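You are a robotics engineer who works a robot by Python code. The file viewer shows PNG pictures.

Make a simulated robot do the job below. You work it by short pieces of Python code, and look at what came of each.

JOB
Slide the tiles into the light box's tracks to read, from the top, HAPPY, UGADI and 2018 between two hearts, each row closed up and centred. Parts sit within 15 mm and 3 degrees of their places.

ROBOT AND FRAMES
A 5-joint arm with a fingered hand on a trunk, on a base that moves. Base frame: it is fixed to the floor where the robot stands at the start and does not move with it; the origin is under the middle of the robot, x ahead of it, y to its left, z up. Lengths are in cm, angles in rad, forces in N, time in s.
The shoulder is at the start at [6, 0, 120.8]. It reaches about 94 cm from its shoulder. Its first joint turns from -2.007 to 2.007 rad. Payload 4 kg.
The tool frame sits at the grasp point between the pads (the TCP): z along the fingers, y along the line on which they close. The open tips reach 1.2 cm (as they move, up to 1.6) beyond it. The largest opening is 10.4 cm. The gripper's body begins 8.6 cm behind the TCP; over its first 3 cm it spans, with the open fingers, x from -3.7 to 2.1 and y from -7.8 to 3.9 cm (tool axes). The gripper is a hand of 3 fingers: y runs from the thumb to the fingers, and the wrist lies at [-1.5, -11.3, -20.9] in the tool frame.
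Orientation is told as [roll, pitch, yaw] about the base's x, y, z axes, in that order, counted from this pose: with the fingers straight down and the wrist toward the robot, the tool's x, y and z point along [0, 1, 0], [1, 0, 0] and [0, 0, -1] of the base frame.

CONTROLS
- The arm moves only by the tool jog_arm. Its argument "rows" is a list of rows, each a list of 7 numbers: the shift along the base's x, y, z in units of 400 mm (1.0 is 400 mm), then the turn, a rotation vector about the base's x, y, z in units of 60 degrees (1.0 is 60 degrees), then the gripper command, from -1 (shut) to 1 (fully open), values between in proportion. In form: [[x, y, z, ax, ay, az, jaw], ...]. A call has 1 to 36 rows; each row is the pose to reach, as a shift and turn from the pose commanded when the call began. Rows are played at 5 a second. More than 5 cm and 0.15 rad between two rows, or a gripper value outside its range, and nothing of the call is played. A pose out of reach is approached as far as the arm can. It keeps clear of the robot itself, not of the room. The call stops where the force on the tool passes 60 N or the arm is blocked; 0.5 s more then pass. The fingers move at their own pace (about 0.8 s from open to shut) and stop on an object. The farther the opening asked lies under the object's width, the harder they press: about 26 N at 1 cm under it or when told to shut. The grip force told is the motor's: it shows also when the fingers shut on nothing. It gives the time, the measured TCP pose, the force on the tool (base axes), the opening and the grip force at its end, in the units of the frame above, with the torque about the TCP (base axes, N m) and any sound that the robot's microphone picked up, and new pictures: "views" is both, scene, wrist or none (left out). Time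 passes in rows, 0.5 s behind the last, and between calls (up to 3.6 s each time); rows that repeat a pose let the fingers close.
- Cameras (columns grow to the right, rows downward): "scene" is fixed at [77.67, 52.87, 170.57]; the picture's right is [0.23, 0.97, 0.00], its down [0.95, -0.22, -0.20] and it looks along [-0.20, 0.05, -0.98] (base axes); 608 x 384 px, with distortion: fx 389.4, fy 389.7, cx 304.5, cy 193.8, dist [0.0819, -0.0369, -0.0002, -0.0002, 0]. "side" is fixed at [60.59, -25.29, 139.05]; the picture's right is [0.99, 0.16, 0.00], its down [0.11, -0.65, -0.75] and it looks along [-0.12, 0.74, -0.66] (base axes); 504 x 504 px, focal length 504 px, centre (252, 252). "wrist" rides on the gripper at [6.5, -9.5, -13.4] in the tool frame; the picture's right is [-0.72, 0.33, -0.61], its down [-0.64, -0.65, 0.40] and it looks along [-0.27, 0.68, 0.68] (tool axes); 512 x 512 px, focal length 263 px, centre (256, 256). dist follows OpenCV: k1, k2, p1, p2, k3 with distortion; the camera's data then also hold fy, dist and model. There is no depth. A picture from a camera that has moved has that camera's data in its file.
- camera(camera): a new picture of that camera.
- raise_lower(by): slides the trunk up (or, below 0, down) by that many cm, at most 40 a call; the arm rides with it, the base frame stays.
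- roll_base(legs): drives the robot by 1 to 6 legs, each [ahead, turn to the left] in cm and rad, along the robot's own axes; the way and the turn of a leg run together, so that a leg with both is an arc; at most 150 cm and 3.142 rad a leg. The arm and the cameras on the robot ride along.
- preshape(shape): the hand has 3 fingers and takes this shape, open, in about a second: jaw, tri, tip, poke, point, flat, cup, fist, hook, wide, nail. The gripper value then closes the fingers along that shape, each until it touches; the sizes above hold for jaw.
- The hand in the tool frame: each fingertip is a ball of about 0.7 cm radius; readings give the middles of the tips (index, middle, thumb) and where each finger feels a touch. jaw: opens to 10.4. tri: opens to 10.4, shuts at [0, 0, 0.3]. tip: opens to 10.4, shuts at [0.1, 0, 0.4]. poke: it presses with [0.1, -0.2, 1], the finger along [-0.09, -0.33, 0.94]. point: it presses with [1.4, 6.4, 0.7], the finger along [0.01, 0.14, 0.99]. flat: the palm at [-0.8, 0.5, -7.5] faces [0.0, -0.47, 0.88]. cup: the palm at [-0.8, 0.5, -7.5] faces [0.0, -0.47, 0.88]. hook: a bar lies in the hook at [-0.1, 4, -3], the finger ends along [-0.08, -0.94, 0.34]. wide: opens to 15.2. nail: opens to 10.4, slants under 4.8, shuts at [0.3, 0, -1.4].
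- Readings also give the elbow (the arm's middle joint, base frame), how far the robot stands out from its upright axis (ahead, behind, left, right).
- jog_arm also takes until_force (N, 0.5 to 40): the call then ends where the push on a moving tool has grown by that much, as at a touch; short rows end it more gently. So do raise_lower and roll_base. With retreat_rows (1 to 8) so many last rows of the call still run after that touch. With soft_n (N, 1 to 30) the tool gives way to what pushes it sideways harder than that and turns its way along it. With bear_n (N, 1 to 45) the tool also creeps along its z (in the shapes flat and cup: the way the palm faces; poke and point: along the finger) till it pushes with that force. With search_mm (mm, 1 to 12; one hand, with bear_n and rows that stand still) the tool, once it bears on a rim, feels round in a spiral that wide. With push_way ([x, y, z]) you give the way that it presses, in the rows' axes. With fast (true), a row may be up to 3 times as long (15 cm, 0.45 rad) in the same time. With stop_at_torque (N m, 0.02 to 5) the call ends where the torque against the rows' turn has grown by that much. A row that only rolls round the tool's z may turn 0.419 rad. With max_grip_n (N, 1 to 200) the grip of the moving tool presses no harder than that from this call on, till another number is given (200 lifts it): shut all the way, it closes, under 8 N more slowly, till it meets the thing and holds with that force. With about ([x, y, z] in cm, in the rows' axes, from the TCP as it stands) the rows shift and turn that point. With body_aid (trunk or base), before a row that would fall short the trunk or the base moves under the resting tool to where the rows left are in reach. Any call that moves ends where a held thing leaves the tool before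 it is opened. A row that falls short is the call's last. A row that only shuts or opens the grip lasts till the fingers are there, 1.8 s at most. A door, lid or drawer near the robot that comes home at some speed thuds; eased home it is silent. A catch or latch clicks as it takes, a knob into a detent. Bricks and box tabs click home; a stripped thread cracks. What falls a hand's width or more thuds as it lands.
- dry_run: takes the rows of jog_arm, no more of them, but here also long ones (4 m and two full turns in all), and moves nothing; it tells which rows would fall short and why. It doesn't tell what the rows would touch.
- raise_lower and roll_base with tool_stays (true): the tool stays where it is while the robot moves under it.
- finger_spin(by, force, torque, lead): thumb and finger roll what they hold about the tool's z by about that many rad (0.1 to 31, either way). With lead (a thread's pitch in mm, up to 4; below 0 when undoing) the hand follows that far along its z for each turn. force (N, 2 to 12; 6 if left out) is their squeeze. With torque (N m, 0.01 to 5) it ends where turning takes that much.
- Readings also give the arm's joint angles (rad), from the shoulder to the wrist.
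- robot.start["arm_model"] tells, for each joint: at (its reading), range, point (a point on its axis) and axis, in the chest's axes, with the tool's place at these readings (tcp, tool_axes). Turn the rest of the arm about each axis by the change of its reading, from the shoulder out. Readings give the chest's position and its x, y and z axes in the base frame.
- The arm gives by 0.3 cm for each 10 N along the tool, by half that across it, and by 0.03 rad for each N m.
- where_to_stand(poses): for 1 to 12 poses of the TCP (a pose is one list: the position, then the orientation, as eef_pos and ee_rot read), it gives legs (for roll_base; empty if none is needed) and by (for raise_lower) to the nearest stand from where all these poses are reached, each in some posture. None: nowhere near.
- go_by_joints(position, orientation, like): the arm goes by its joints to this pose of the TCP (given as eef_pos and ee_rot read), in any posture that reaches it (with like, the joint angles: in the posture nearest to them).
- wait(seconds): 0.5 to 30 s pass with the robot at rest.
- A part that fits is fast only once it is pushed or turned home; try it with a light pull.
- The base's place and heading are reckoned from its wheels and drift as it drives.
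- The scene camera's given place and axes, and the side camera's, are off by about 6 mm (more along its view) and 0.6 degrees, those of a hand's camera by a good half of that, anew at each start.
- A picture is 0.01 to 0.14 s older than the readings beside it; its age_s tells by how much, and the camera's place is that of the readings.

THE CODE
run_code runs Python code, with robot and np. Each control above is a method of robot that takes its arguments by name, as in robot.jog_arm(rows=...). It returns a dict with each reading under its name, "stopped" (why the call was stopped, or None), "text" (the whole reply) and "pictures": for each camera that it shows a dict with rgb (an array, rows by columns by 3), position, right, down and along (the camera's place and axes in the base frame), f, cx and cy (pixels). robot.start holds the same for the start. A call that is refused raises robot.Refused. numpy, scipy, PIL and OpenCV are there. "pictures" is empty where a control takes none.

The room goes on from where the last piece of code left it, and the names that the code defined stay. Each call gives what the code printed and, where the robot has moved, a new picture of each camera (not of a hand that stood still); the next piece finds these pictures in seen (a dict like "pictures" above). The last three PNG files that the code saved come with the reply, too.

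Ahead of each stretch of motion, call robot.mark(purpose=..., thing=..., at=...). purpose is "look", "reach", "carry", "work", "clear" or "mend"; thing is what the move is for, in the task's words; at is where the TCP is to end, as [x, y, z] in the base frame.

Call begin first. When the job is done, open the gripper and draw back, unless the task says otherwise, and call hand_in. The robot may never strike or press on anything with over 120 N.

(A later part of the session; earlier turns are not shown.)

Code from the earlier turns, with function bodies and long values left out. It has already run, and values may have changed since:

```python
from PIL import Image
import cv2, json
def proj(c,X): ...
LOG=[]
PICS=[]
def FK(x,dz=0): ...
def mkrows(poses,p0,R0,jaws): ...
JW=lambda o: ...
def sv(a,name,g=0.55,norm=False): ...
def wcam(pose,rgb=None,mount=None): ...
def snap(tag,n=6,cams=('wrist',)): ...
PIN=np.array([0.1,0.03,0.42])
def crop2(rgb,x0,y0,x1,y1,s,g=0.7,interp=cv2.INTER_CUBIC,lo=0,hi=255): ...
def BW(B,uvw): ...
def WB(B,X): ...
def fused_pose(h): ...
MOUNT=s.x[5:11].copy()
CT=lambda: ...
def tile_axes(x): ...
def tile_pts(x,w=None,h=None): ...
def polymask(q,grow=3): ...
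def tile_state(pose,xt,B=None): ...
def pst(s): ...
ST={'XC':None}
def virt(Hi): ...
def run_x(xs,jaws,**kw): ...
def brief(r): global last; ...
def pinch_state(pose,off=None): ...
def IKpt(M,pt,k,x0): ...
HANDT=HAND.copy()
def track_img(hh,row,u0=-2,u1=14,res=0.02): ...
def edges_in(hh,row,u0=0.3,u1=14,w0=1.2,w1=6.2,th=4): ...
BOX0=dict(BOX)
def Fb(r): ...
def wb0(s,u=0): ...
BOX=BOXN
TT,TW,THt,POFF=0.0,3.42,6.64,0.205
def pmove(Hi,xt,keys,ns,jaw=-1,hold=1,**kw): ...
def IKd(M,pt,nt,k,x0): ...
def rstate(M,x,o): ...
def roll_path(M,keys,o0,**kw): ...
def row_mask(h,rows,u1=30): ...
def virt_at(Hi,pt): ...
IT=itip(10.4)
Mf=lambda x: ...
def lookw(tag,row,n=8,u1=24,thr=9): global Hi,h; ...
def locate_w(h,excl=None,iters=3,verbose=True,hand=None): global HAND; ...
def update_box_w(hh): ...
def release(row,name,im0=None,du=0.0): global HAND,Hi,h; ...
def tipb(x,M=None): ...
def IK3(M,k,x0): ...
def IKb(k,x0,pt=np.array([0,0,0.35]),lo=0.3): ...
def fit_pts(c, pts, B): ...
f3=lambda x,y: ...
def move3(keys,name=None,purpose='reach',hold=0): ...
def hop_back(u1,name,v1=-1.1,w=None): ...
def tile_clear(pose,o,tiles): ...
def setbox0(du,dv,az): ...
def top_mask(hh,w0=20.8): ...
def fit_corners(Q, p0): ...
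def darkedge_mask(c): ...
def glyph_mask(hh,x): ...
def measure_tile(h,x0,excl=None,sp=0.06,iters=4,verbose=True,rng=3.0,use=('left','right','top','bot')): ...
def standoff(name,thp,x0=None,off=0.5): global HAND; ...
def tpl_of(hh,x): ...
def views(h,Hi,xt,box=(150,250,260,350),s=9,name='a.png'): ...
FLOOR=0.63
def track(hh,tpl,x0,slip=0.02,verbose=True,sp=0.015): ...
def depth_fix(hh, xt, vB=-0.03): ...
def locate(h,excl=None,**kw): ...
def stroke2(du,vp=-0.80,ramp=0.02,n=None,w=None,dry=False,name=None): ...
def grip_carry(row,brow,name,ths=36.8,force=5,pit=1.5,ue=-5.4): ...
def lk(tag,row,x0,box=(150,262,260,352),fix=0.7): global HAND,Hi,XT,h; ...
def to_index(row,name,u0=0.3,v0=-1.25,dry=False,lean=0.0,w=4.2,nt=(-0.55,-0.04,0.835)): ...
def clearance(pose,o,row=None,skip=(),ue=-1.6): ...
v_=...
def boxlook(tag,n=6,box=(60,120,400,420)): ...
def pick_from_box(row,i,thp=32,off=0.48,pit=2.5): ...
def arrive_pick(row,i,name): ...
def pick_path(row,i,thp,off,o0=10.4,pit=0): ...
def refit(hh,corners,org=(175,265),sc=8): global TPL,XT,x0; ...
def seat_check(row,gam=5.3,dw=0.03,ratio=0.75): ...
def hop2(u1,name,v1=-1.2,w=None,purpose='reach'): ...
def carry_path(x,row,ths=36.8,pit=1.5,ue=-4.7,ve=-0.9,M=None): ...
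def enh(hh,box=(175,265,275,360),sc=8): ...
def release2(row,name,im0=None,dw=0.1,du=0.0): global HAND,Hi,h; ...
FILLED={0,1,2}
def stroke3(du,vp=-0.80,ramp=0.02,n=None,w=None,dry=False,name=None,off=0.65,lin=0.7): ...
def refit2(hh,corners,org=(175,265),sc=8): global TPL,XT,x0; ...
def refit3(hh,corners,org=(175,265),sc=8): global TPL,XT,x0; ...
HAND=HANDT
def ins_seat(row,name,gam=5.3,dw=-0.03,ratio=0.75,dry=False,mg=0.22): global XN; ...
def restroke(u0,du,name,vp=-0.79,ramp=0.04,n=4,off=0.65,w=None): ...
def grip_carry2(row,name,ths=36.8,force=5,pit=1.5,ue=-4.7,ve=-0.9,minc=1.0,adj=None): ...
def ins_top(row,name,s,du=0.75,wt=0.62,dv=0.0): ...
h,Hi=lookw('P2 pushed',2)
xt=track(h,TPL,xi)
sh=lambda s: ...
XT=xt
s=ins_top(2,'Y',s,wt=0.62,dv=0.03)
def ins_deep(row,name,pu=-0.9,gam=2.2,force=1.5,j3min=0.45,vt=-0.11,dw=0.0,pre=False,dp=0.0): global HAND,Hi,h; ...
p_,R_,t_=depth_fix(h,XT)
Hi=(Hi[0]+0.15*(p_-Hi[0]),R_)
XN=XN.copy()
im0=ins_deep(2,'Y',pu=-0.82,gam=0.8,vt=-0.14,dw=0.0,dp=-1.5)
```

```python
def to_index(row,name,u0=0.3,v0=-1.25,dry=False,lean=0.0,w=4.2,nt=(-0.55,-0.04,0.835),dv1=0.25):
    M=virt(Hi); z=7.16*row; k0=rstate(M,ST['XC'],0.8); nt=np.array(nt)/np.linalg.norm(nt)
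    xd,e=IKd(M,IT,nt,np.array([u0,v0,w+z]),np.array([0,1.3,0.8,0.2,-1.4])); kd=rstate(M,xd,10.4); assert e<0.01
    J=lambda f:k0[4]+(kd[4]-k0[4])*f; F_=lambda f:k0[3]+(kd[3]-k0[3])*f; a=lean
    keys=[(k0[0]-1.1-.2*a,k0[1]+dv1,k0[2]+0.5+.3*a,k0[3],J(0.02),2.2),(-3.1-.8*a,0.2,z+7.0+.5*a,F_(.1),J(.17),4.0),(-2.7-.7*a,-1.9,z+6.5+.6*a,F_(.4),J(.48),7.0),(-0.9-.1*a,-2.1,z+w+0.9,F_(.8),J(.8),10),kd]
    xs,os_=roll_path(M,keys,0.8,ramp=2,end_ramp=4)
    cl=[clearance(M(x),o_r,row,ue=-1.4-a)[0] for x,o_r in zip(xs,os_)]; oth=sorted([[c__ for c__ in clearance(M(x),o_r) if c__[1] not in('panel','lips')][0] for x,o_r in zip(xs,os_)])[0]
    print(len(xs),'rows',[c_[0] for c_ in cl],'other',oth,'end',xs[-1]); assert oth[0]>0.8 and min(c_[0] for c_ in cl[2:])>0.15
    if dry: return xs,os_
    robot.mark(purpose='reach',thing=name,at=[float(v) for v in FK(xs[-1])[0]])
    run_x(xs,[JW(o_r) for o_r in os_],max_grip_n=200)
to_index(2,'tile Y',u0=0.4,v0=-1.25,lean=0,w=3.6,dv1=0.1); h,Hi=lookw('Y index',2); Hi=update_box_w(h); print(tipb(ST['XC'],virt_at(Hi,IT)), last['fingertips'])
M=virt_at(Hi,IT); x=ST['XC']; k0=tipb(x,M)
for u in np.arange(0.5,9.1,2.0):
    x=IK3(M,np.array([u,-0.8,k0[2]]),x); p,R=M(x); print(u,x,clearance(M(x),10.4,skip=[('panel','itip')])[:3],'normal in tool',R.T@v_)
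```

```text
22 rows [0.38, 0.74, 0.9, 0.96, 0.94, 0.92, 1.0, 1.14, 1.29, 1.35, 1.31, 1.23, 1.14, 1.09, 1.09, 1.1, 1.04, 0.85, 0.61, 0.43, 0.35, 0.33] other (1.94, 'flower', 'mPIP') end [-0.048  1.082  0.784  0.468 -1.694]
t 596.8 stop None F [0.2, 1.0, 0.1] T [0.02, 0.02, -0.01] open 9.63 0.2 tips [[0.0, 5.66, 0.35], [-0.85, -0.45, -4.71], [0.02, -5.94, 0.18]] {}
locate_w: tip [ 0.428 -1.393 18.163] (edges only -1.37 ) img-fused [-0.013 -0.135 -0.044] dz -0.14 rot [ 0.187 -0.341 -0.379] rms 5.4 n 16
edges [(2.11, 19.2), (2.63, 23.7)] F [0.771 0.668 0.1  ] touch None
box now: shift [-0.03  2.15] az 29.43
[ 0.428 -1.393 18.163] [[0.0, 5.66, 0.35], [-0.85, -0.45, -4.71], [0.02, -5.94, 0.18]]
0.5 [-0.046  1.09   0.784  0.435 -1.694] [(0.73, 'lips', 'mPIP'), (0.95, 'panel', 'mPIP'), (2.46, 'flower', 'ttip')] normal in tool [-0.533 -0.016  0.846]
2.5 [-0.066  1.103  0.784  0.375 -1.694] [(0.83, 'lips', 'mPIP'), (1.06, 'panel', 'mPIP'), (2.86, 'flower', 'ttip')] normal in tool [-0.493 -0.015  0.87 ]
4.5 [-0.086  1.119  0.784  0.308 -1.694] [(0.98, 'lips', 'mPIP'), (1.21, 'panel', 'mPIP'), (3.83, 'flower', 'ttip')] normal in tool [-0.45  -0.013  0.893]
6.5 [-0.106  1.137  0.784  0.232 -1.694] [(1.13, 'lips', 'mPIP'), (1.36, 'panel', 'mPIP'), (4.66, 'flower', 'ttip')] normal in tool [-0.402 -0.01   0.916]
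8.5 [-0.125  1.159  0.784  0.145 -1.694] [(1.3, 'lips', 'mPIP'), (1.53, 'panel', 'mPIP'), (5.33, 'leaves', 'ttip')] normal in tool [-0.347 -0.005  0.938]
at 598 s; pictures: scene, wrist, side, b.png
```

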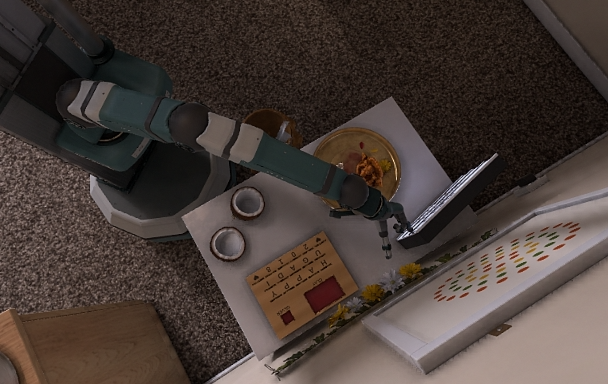

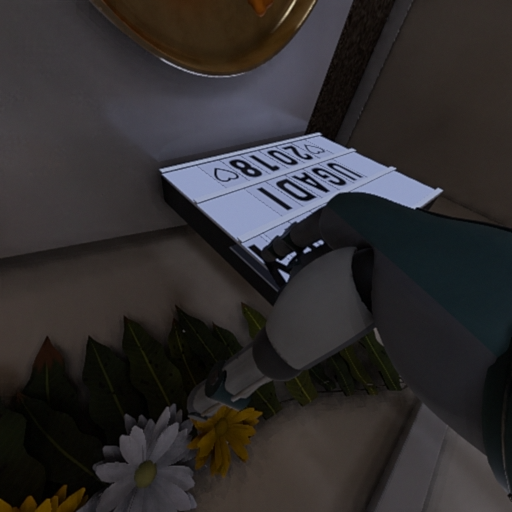

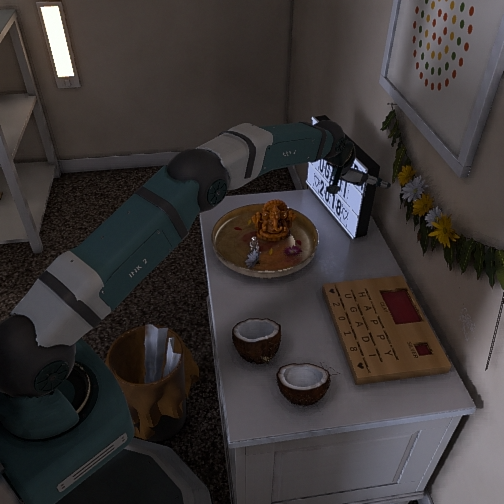

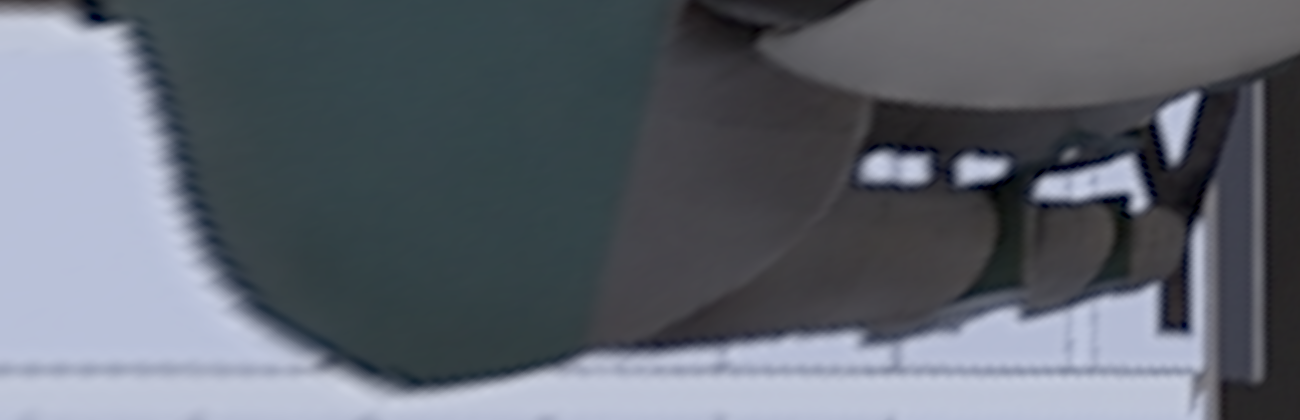

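```python
stroke3(7.85,vp=-0.84,ramp=0.26,n=12,name='row HAPPY',lin=0.95); h,Hi=lookw('Y pushed',2,u1=28); Hi=update_box_w(h)
```

```text
real tip [ 0.244 -1.287 18.218] shift 0.05
17 rows, end [-0.126  1.151  0.784  0.182 -1.694] (0.75, 'lips', 'mPIP')
t 601.4 stop None F [-0.6, -0.2, 0.4] T [0.0, -0.02, 0.0] open 9.29 0.1 tips [[0.02, 5.13, 0.37], [-0.85, -0.45, -4.71], [0.02, -5.94, 0.18]] {}
locate_w: tip [ 8.284 -1.226 17.941] (edges only -1.29 ) img-fused [ 0.186  0.028 -0.124] dz -0.20 rot [ 0.138 -0.247 -0.947] rms 5.9 n 17
edges [(5.61, 14.5), (7.71, 10.8), (8.97, 13.9), (9.29, 13.6), (12.69, 25.4), (16.11, 21.5), (22.97, 10.1)] F [ 0.121 -0.621  0.4  ] touch None
box now: shift [-0.121  2.217] az 29.82
at 602 s; pictures: scene, wrist, side, b.png
```

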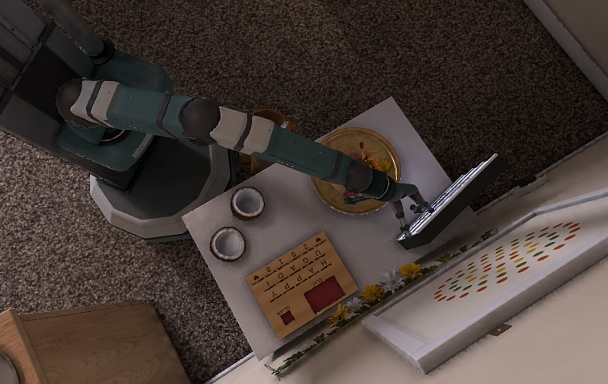

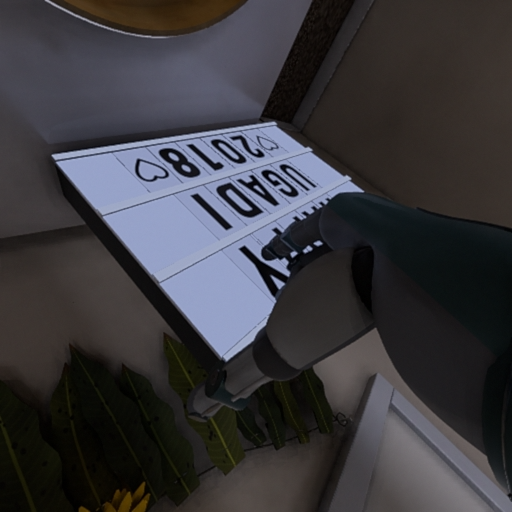

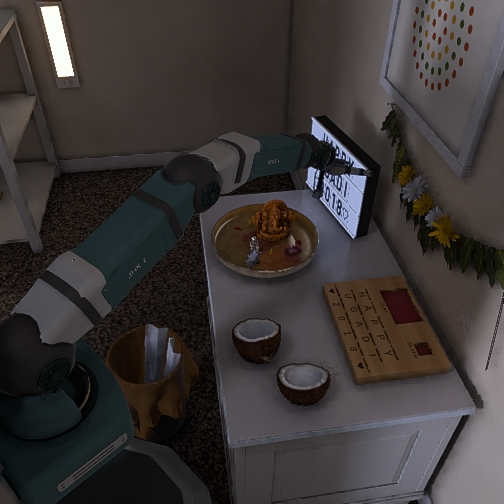

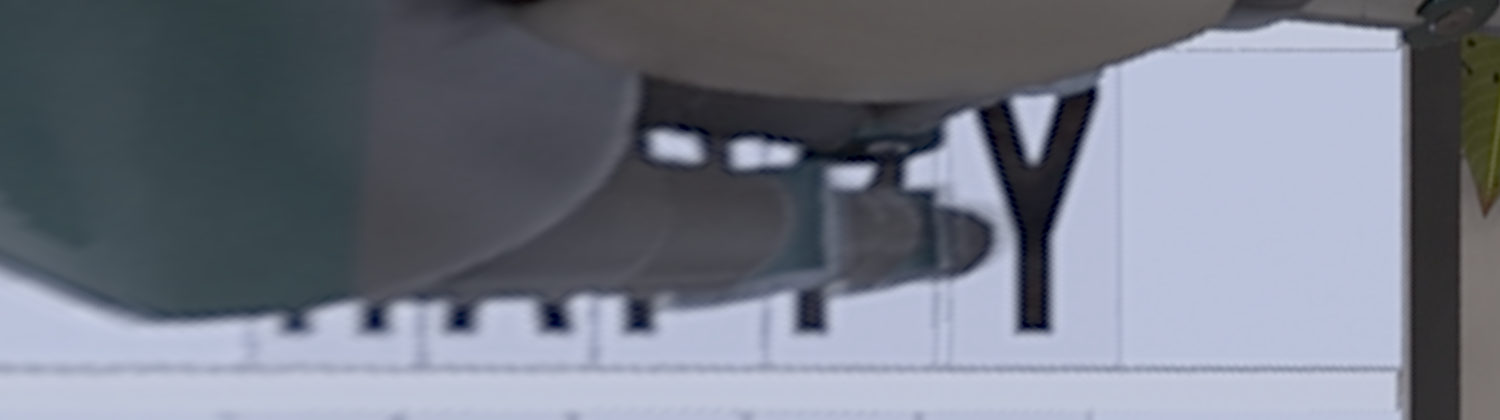

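```python
r=robot.wait(seconds=0.5); brief(r)
h,Hi=lookw('Y pushed b',2,u1=28); Hi=update_box_w(h); print(WB(BOX,Hi[0]+Hi[1]@np.array(last['fingertips'][0])))
```

```text
t 602.2 stop None F [-0.6, 0.1, 0.3] T [0.0, 0.03, 0.03] open 9.81 0.1 tips [[-0.04, 5.83, 0.37], [-0.85, -0.45, -4.71], [0.02, -5.94, 0.18]] {'mean force': [-0.16, -0.06, -0.08]}
locate_w: tip [ 8.276 -1.246 17.931] (edges only -1.29 ) img-fused [ 0.087  0.009 -0.119] dz -0.20 rot [ 0.143 -0.286 -0.566] rms 5.9 n 17
edges [(5.61, 11.3), (8.99, 14.3), (9.31, 14.7), (12.71, 26.0), (16.13, 20.2), (20.85, 10.8), (22.99, 11.5)] F [ 0.028 -0.169 -0.08 ] touch None
box now: shift [-0.125  2.244] az 29.84
[ 8.263 -1.106 17.947]
at 602 s; pictures: scene, wrist, side, b.png
```

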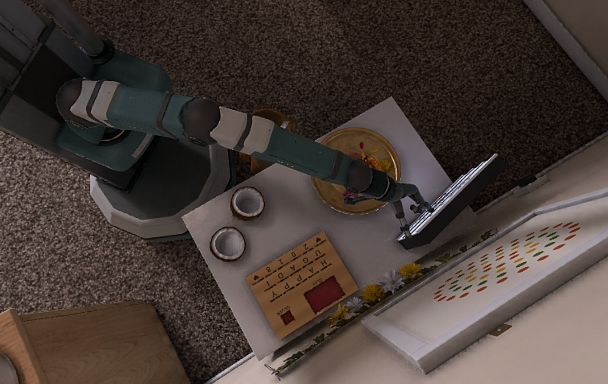

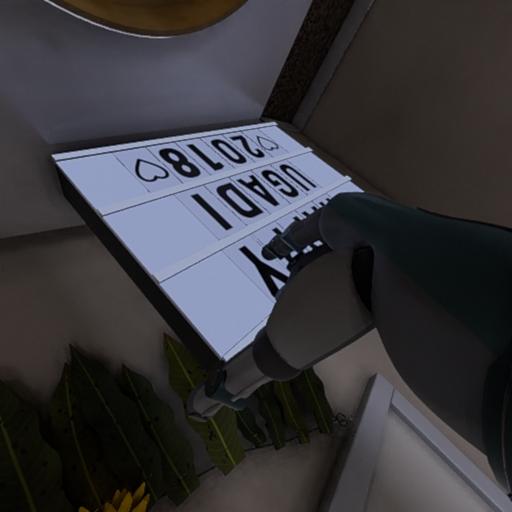

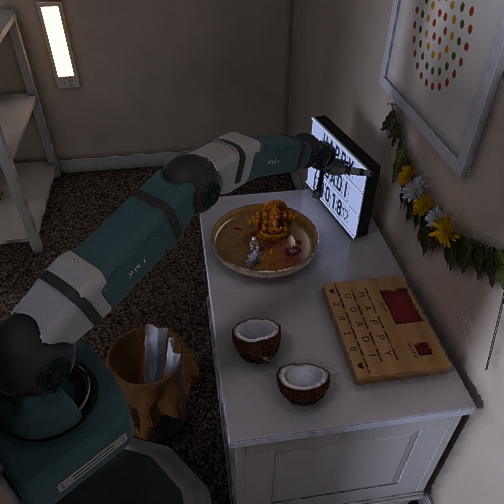

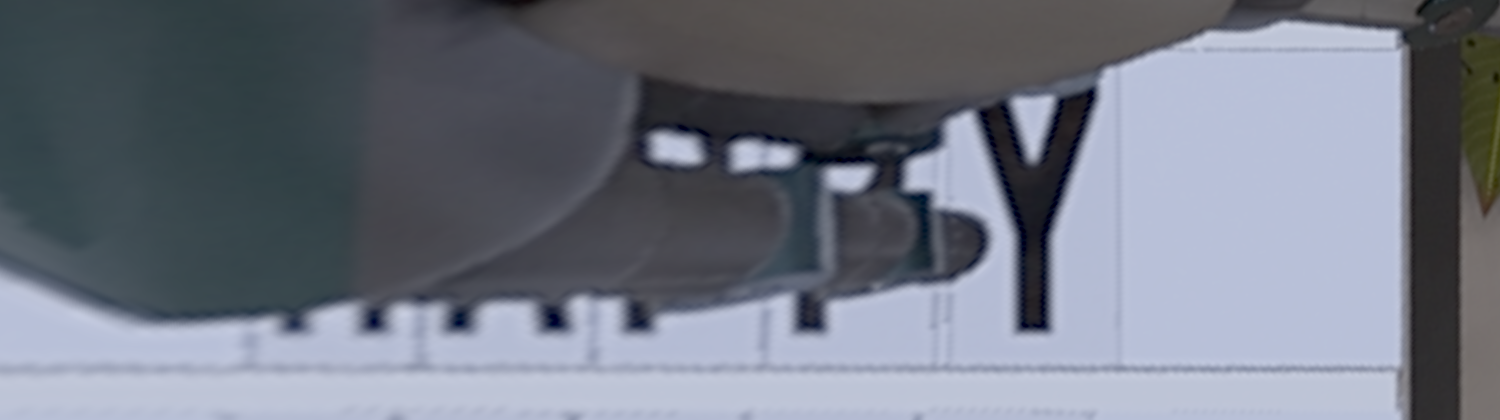

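```python
stroke3(0.85,vp=-0.88,ramp=0.1,n=4,name='row HAPPY',lin=1.0); h,Hi=lookw('Y centred',2,u1=28); Hi=update_box_w(h)
```

```text
real tip [ 8.263 -1.106 17.947] shift 0.05
8 rows, end [-0.136  1.16   0.784  0.152 -1.694] (0.88, 'lips', 'ttip')
t 604.4 stop None F [0.1, -0.2, 0.1] T [0.01, 0.02, -0.02] open 9.3 0.1 tips [[0.08, 5.91, 0.26], [-0.85, -0.45, -4.71], [0.02, -5.94, 0.18]] {}
locate_w: tip [ 9.215 -1.368 17.76 ] (edges only -1.47 ) img-fused [ 0.068  0.106 -0.123] dz -0.18 rot [ 0.099 -0.212 -0.584] rms 6.1 n 16
edges [(6.43, 19.5), (9.85, 39.8), (12.71, 9.3), (13.29, 26.7), (23.53, 10.2)] F [-0.223 -0.013  0.1  ] touch None
box now: shift [-0.116  2.173] az 29.87
at 605 s; pictures: scene, wrist, side, b.png
```

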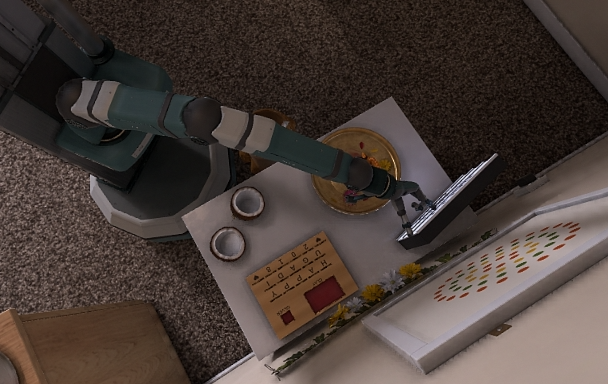

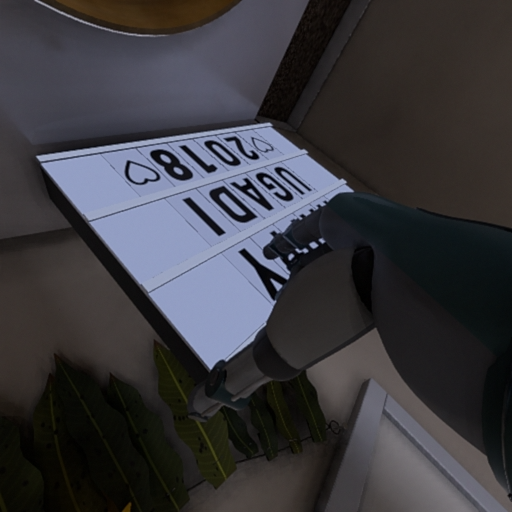

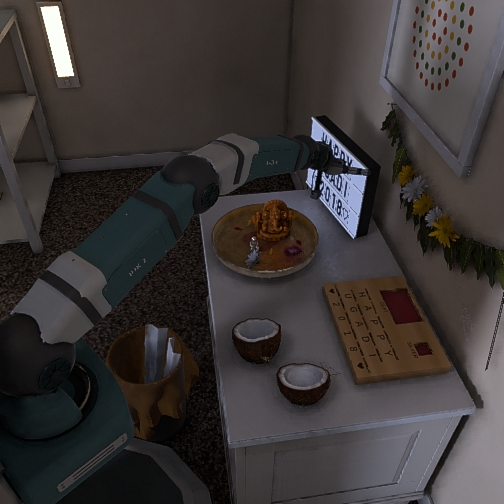

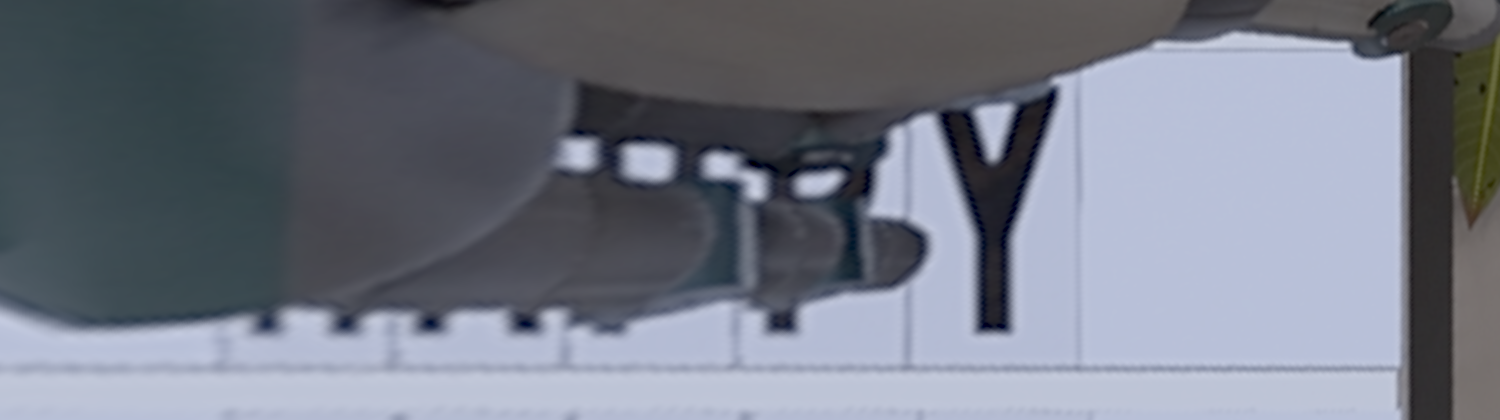

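```python
k0=rstate(FK,ST['XC'],10.4); print(k0)
keys=[k0+[-0.2,-2.0,0.4,1.0,0,0],k0+[-1.5,-8,3.5,3,0,0],k0+[-4,-19,11,6,0,0]]
xs,os_=roll_path(FK,keys,10.4,vmax=3.0,ramp=4,end_ramp=5)
for x,o in zip(xs,os_): print(x,rstate(FK,x,o)[:3],clearance(FK(x),o)[:3])
p,R=FK(ST['XC']); print(robot.dry_run(rows=mkrows([FK(x) for x in xs],p,R,[1.0]*len(xs)))['text'])
```

```text
[  9.207  -1.442  17.981  30.137 -97.041  10.4  ]
[-0.138  1.144  0.812  0.144 -1.694] [ 9.177 -1.82  18.036] [(0.97, 'panel', 'itip'), (1.13, 'lips', 'ttip'), (6.19, 'leaves', 'ttip')]
[-0.143  1.097  0.889  0.124 -1.694] [ 9.068 -2.939 18.254] [(1.96, 'lips', 'ttip'), (2.09, 'panel', 'itip'), (7.17, 'leaves', 'ttip')]
[-0.152  1.025  1.003  0.095 -1.694] [ 8.802 -4.719 18.827] [(3.6, 'lips', 'ttip'), (3.8, 'panel', 'ttip'), (8.73, 'leaves', 'ttip')]
[-0.161  0.933  1.134  0.069 -1.694] [ 8.295 -7.004 20.009] [(6.03, 'lips', 'ttip'), (6.15, 'panel', 'itip'), (9.54, 'ganesha', 'iPIP')]
[-0.172  0.837  1.259  0.053 -1.694] [ 7.691 -9.512 21.521] [(8.43, 'lips', 'itip'), (8.66, 'panel', 'itip'), (9.87, 'ganesha', 'itip')]
[-0.184  0.747  1.367  0.048 -1.694] [  7.13  -12.033  23.04 ] [(10.51, 'ganesha', 'itip'), (10.98, 'lips', 'itip'), (11.21, 'panel', 'itip')]
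[-0.196  0.662  1.461  0.052 -1.694] [  6.574 -14.507  24.634] [(11.88, 'ganesha', 'itip'), (13.62, 'lips', 'itip'), (13.85, 'panel', 'itip')]
[-0.208  0.588  1.535  0.063 -1.694] [  6.078 -16.688  26.138] [(13.39, 'ganesha', 'itip'), (16.06, 'lips', 'itip'), (16.28, 'panel', 'itip')]
[-0.217  0.531  1.586  0.076 -1.694] [  5.695 -18.351  27.355] [(14.6, 'ganesha', 'itip'), (17.97, 'lips', 'itip'), (18.19, 'panel', 'itip')]
[-0.224  0.491  1.619  0.087 -1.694] [  5.423 -19.52   28.249] [(15.5, 'ganesha', 'itip'), (19.35, 'lips', 'itip'), (19.56, 'panel', 'itip')]
[-0.228  0.468  1.638  0.095 -1.694] [  5.261 -20.213  28.796] [(16.05, 'ganesha', 'itip'), (20.17, 'lips', 'itip'), (20.39, 'panel', 'itip')]
[-0.229  0.46   1.644  0.098 -1.694] [  5.207 -20.442  28.981] [(16.23, 'ganesha', 'itip'), (20.45, 'lips', 'itip'), (20.66, 'panel', 'itip')]
every row is in reach
fingertips at the last pose, as now bent (base frame): [[51.8, 78.6, 79.6], [51.4, 72.7, 85.1], [58.5, 70.3, 84.8]]
at 607 s; pictures: scene, wrist, side
```

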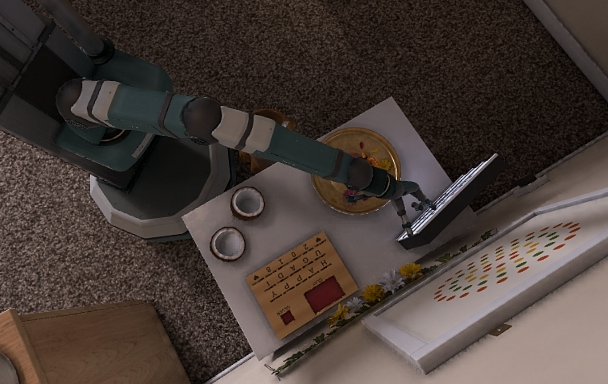

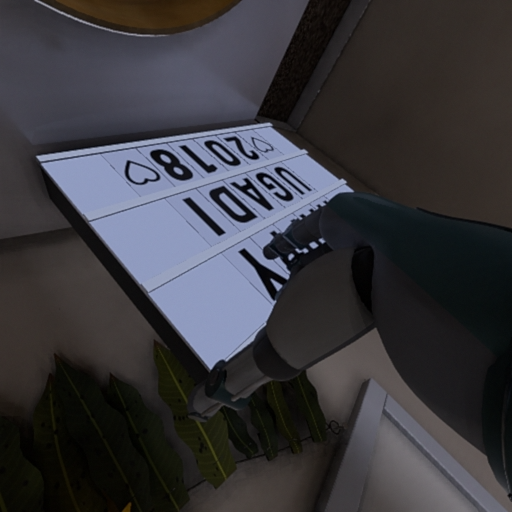

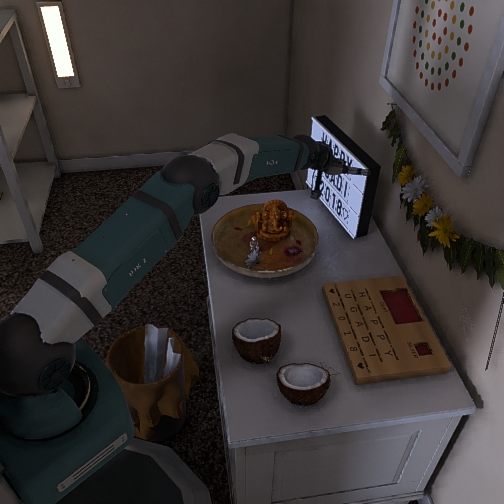

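```python
robot.mark(purpose='clear',thing='light box',at=[float(v) for v in FK(xs[-1])[0]])
run_x(xs,1.0)
hf=snap('final',12,cams=('wrist','side','scene'))
try:
    Hf=locate_w(hf,row_mask(hf,[0,1,2]))
except Exception as e:
    print('locate',e); hf['wi']=wcam(fused_pose(hf),hf['w']['rgb'],MOUNT)
sv(np.vstack([track_img(hf,r_,-2,32) for r_ in (2,1,0)]),'b.png')
for r_ in (2,1,0): print(r_,[(float(a),b) for a,b in edges_in(hf,r_,1,29,0.7,1.2,4)])
Image.fromarray(crop2(hf['cams']['side']['rgb'],290,100,400,250,7,0.0)).save('a.png')
```

```text
t 610.0 stop None F [0.8, -0.1, -0.5] T [-0.01, -0.01, 0.0] open 9.3 0.1 tips [[0.08, 5.91, 0.26], [-0.85, -0.45, -4.71], [0.02, -5.94, 0.18]] {}
locate_w: tip [  5.481 -20.509  28.926] (edges only -20.44 ) img-fused [ 0.217 -0.046  0.075] dz 0.04 rot [ 0.08  -0.222 -0.66 ] rms 4.5 n 16
2 [(6.55, 15.5), (7.91, 6.5), (8.61, 4.7), (9.97, 17.9), (15.69, 5.8), (16.25, 4.3), (17.35, 4.1)]
1 [(6.33, 5.6), (9.73, 17.8), (14.31, 5.1), (16.69, 5.6), (20.15, 13.8)]
0 [(4.63, 16.1), (8.09, 15.5), (11.61, 10.2), (15.05, 11.8), (18.61, 7.3), (22.07, 10.0)]
at 613 s; pictures: scene, wrist, side, b.png, a.png
```

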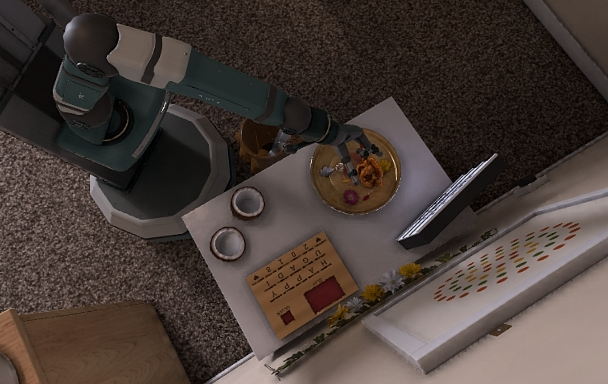

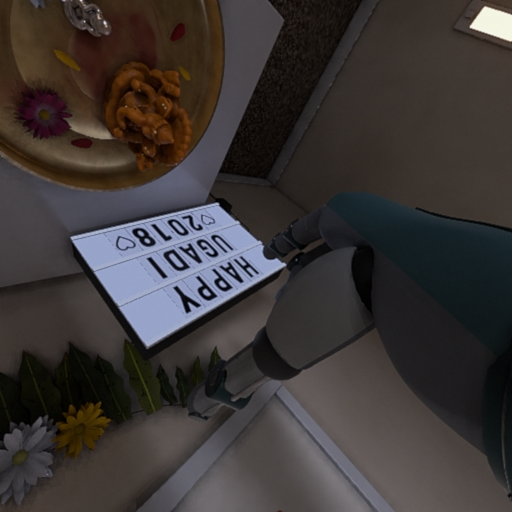

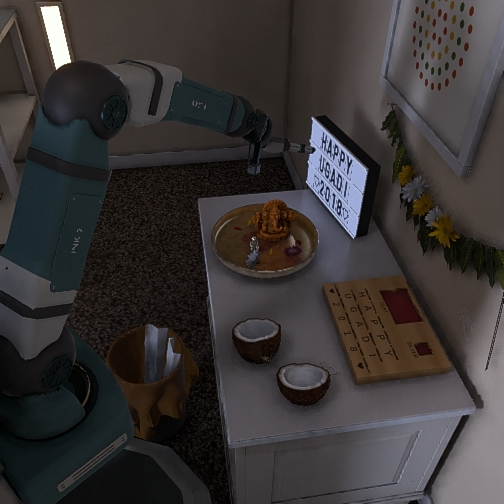

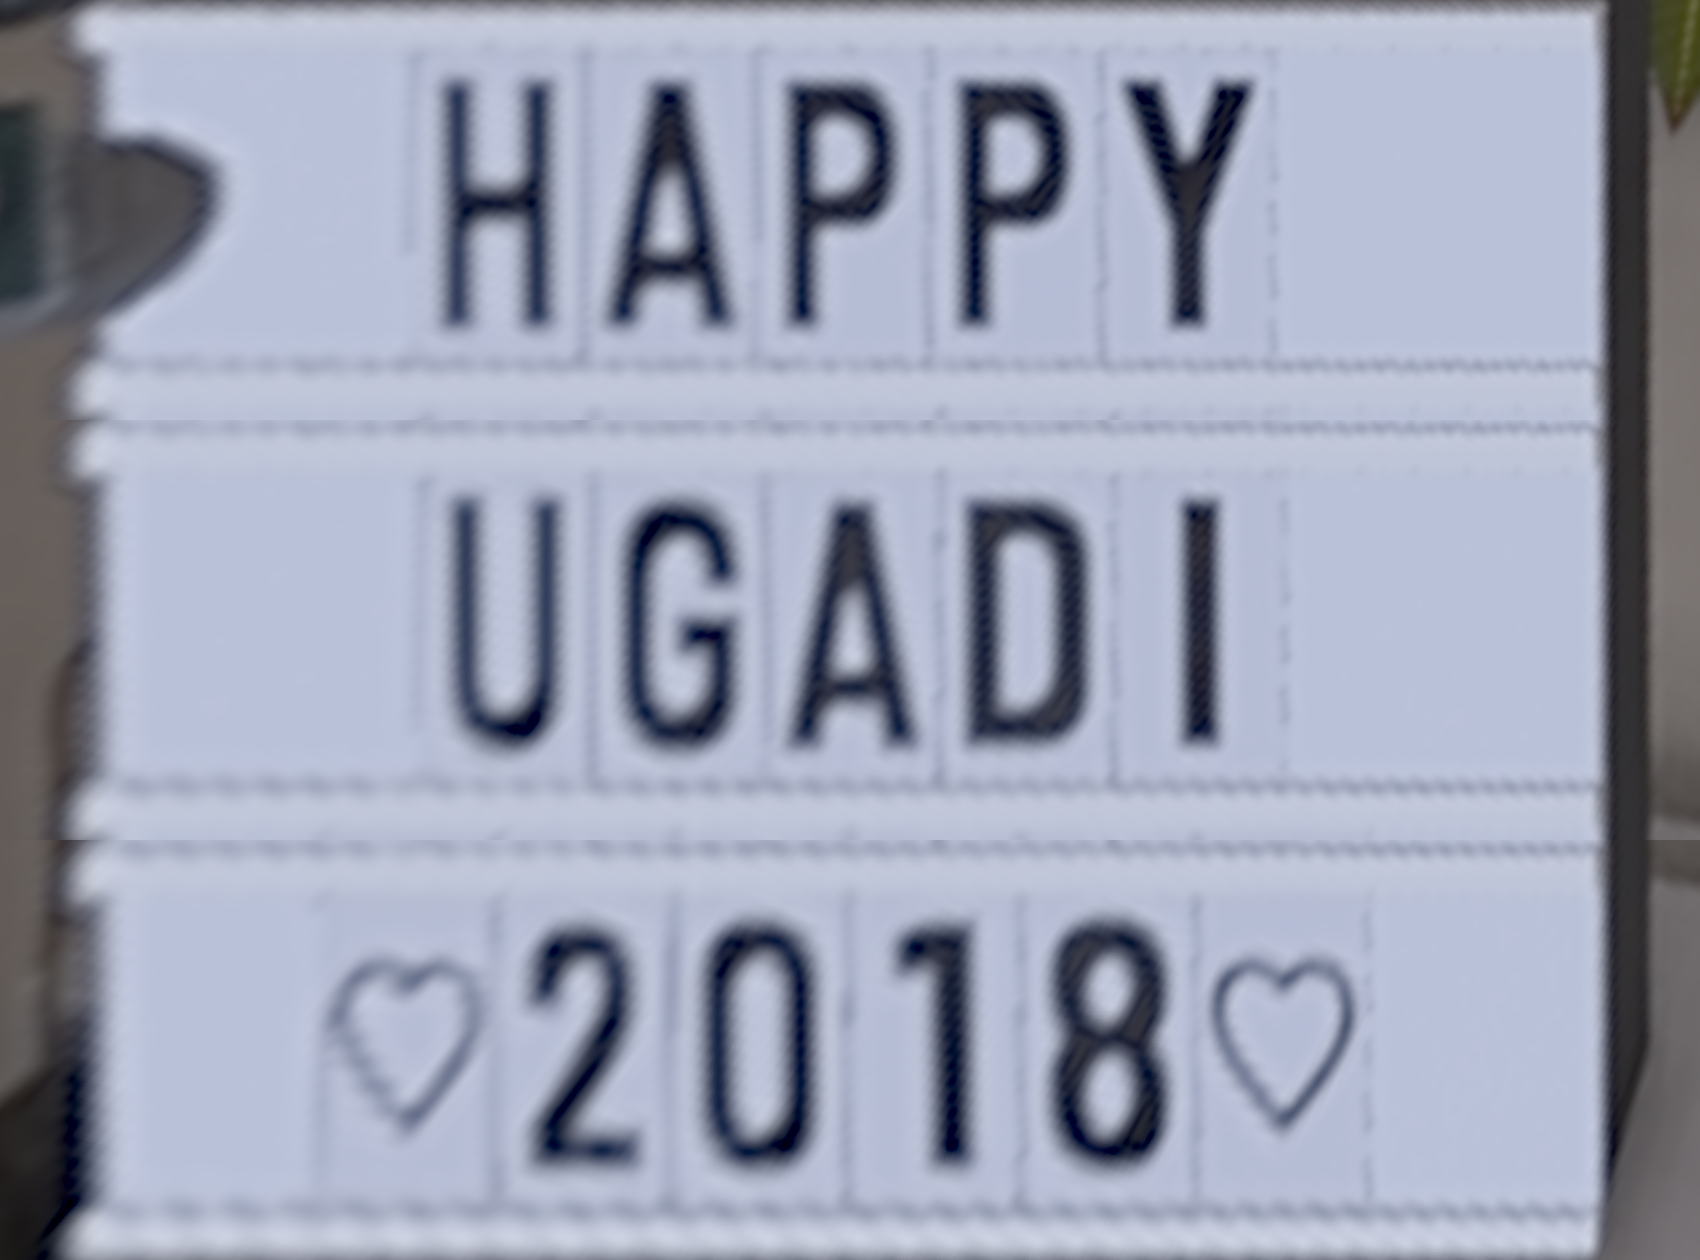

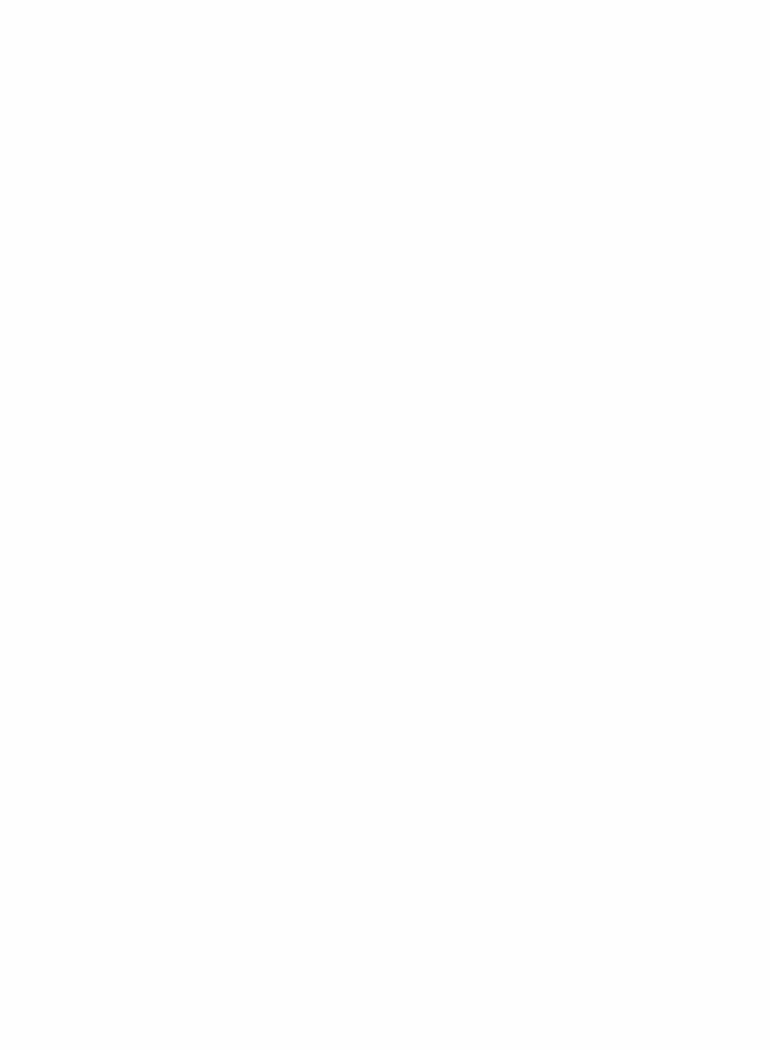

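```python
st=robot.start['pictures']; print(list(st))
out=[]
for cam,bx in (('scene',(170,80,520,380)),('side',(180,90,504,450))):
    a=None
    if cam in st: a=st[cam]['rgb']
    else:
        for P_ in PICS:
            if cam in P_['cams']: a=P_['cams'][cam]['rgb']; break
    b=hf['cams'][cam]['rgb']; x0_,y0_,x1_,y1_=bx
    f=lambda im:cv2.resize((255*(np.clip(np.asarray(im,float)[y0_:y1_,x0_:x1_],0,255)/255)**0.7).astype(np.uint8),None,fx=2.4,fy=2.4,interpolation=cv2.INTER_CUBIC)
    Image.fromarray(np.hstack([f(a),f(b)])).save('cmp_'+cam+'.png')
print('box corner shifts',[np.round(BW(BOX,q)-BW(BOX0,q),2) for q in ((0,0,0),(15,2,0),(30,0,0))],'turn',np.degrees(BOX['az']-BOX0['az']))
```

```text
['scene', 'wrist', 'side']
box corner shifts [array([2.  , 0.86, 0.  ]), array([1.12, 0.53, 0.  ]), array([ 0.35, -0.02,  0.  ])] turn 3.5732440104005825
at 613 s; pictures: cmp_scene.png, cmp_side.png
```

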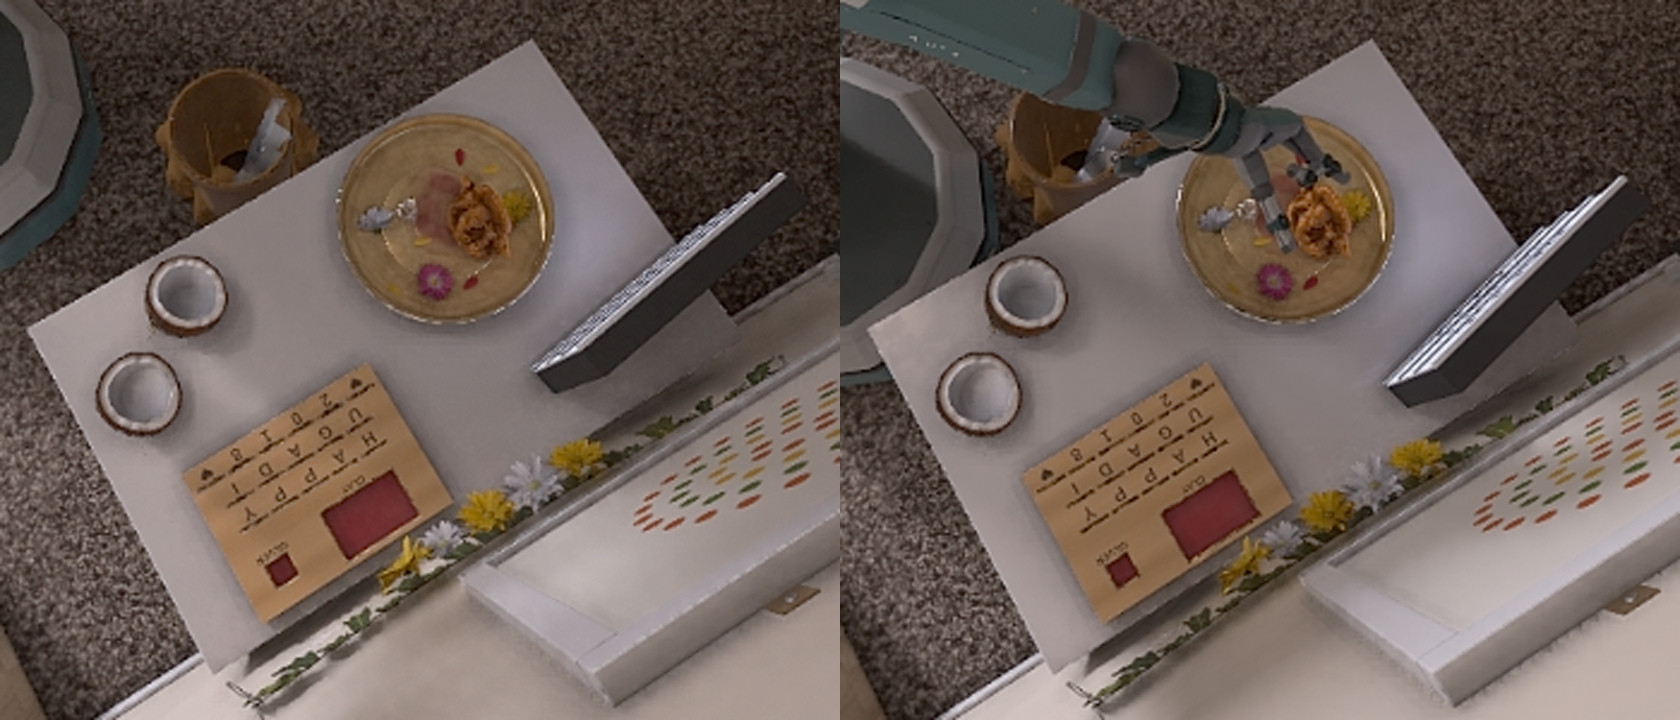

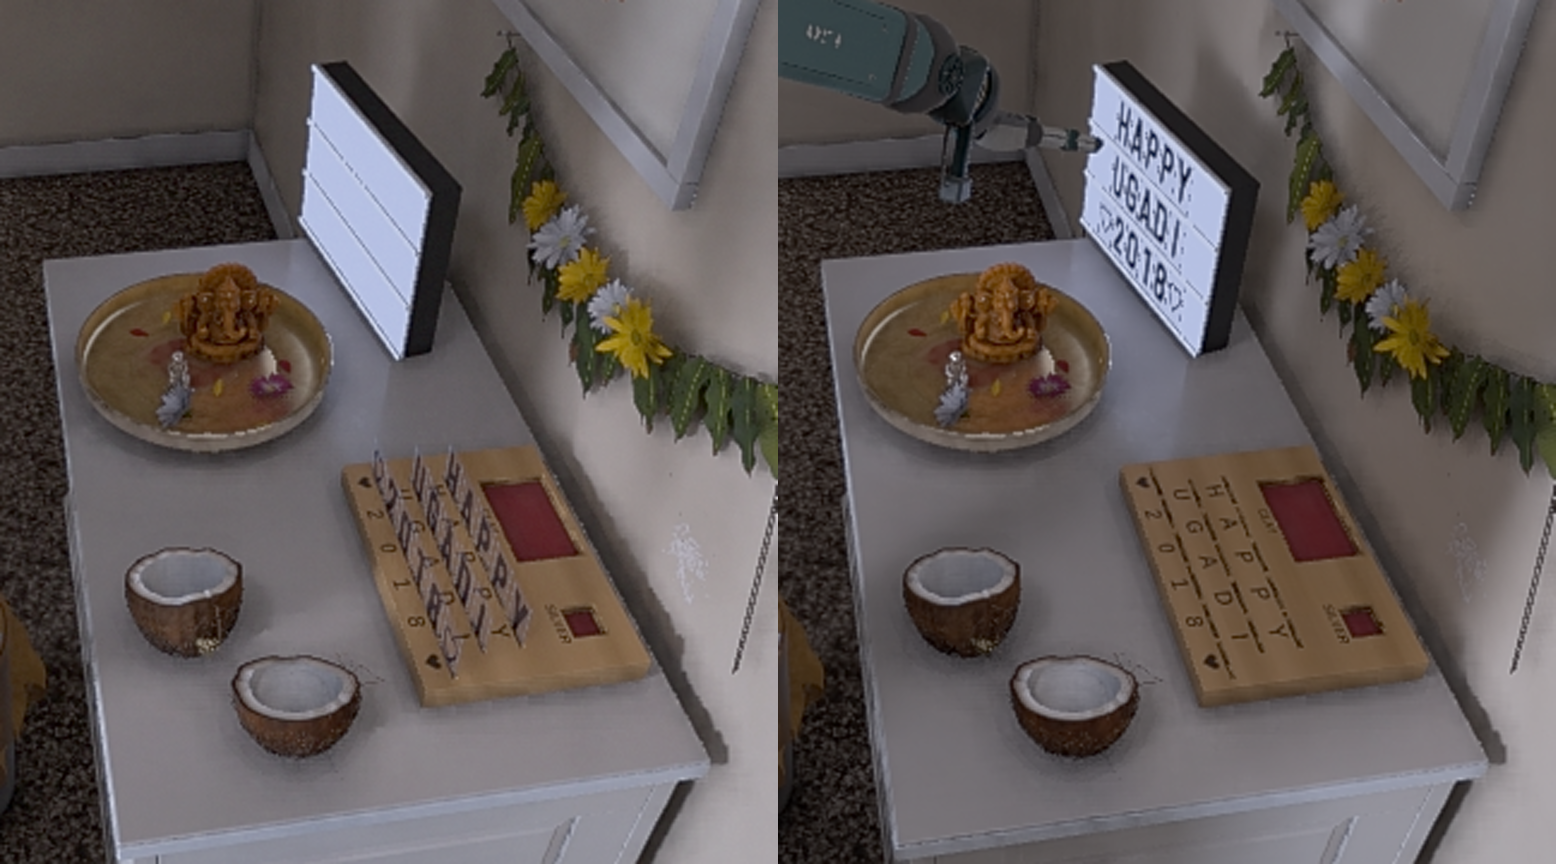

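```python
for L in LOG:
    if 350<L['time']<364: 
        q=np.array(L['joint angles']); print(L['time'],q[[0,1,3,5,6]],L['opening'],L['finger_force'],L['fingertips'][0],L['fingertips'][2],L.get('touch'))
kg=np.array([1.454,1.85,5.92,48,13]); x=np.array([-0.014,1.459,0.692,-0.185,0.902])
for dk,o in (((0,0,0,0,0),6.0),((0,0,0,0,0),6.6),((0,0.1,0,0,0),6.6),((-1.6,-0.1,0.5,-1,-1),6.6),((-4.0,-0.4,1.6,-3,-3),6.6),((-8.0,-2.5,4.0,-8,-6),6.6)):
    x,e=IKb(kg+dk,x,lo=0.25); print(dk,o,x,round(e,3),clearance(FK(x),o)[:5])
```

```text
358.6 [-0.005  1.595  0.41  -0.035  0.895] 6.92 0.0 [-0.04, 4.07, 0.45] [-0.04, -4.32, 0.33] None
360.7 [-0.005  1.595  0.41  -0.035  0.895] 3.8 4.5 [-0.02, 2.49, 0.42] [-0.05, -2.8, 0.27] [[0.04, 2.05, 0.17], None, [0.02, -2.33, 0.56]]
363.6 [-0.012  1.468  0.674 -0.171  0.899] 5.93 0.1 [-0.01, 3.71, 0.42] [0.15, -3.8, 0.29] None
(0, 0, 0, 0, 0) 6.0 [-0.007  1.548  0.51  -0.092  0.902] 0.0 [(0.0, 'leaves', 'itip'), (0.23, 'panel', 'iDIP'), (1.26, 'lips', 'mDIP'), (4.32, 'table', 'ttip'), (5.31, 'btiles', 'wrist')]
(0, 0, 0, 0, 0) 6.6 [-0.007  1.548  0.51  -0.092  0.902] 0.0 [(-0.31, 'leaves', 'itip'), (0.42, 'panel', 'iDIP'), (1.26, 'lips', 'mDIP'), (4.25, 'table', 'ttip'), (5.31, 'btiles', 'wrist')]
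(0, 0.1, 0, 0, 0) 6.6 [-0.007  1.557  0.493 -0.083  0.902] 0.0 [(-0.4, 'leaves', 'itip'), (0.5, 'panel', 'iDIP'), (1.32, 'lips', 'mDIP'), (4.25, 'table', 'ttip'), (5.31, 'btiles', 'wrist')]
(-1.6, -0.1, 0.5, -1, -1) 6.6 [ 0.009  1.472  0.635 -0.116  0.9  ] 0.0 [(-0.55, 'leaves', 'itip'), (1.16, 'panel', 'itip'), (1.59, 'lips', 'ttip'), (4.82, 'table', 'ttip'), (5.64, 'btiles', 'wrist')]
(-4.0, -0.4, 1.6, -3, -3) 6.6 [ 0.033  1.371  0.775 -0.107  0.895] 0.0 [(-0.75, 'leaves', 'itip'), (1.71, 'lips', 'ttip'), (1.89, 'panel', 'ttip'), (4.63, 'flower', 'body'), (6.06, 'table', 'ttip')]
(-8.0, -2.5, 4.0, -8, -6) 6.6 [ 0.067  1.181  1.028 -0.075  0.855] 0.0 [(0.42, 'leaves', 'itip'), (2.61, 'flower', 'body'), (6.14, 'panel', 'ttip'), (6.16, 'lips', 'ttip'), (7.68, 'btiles', 'body')]
at 613 s; pictures: none, as the robot has not moved
```

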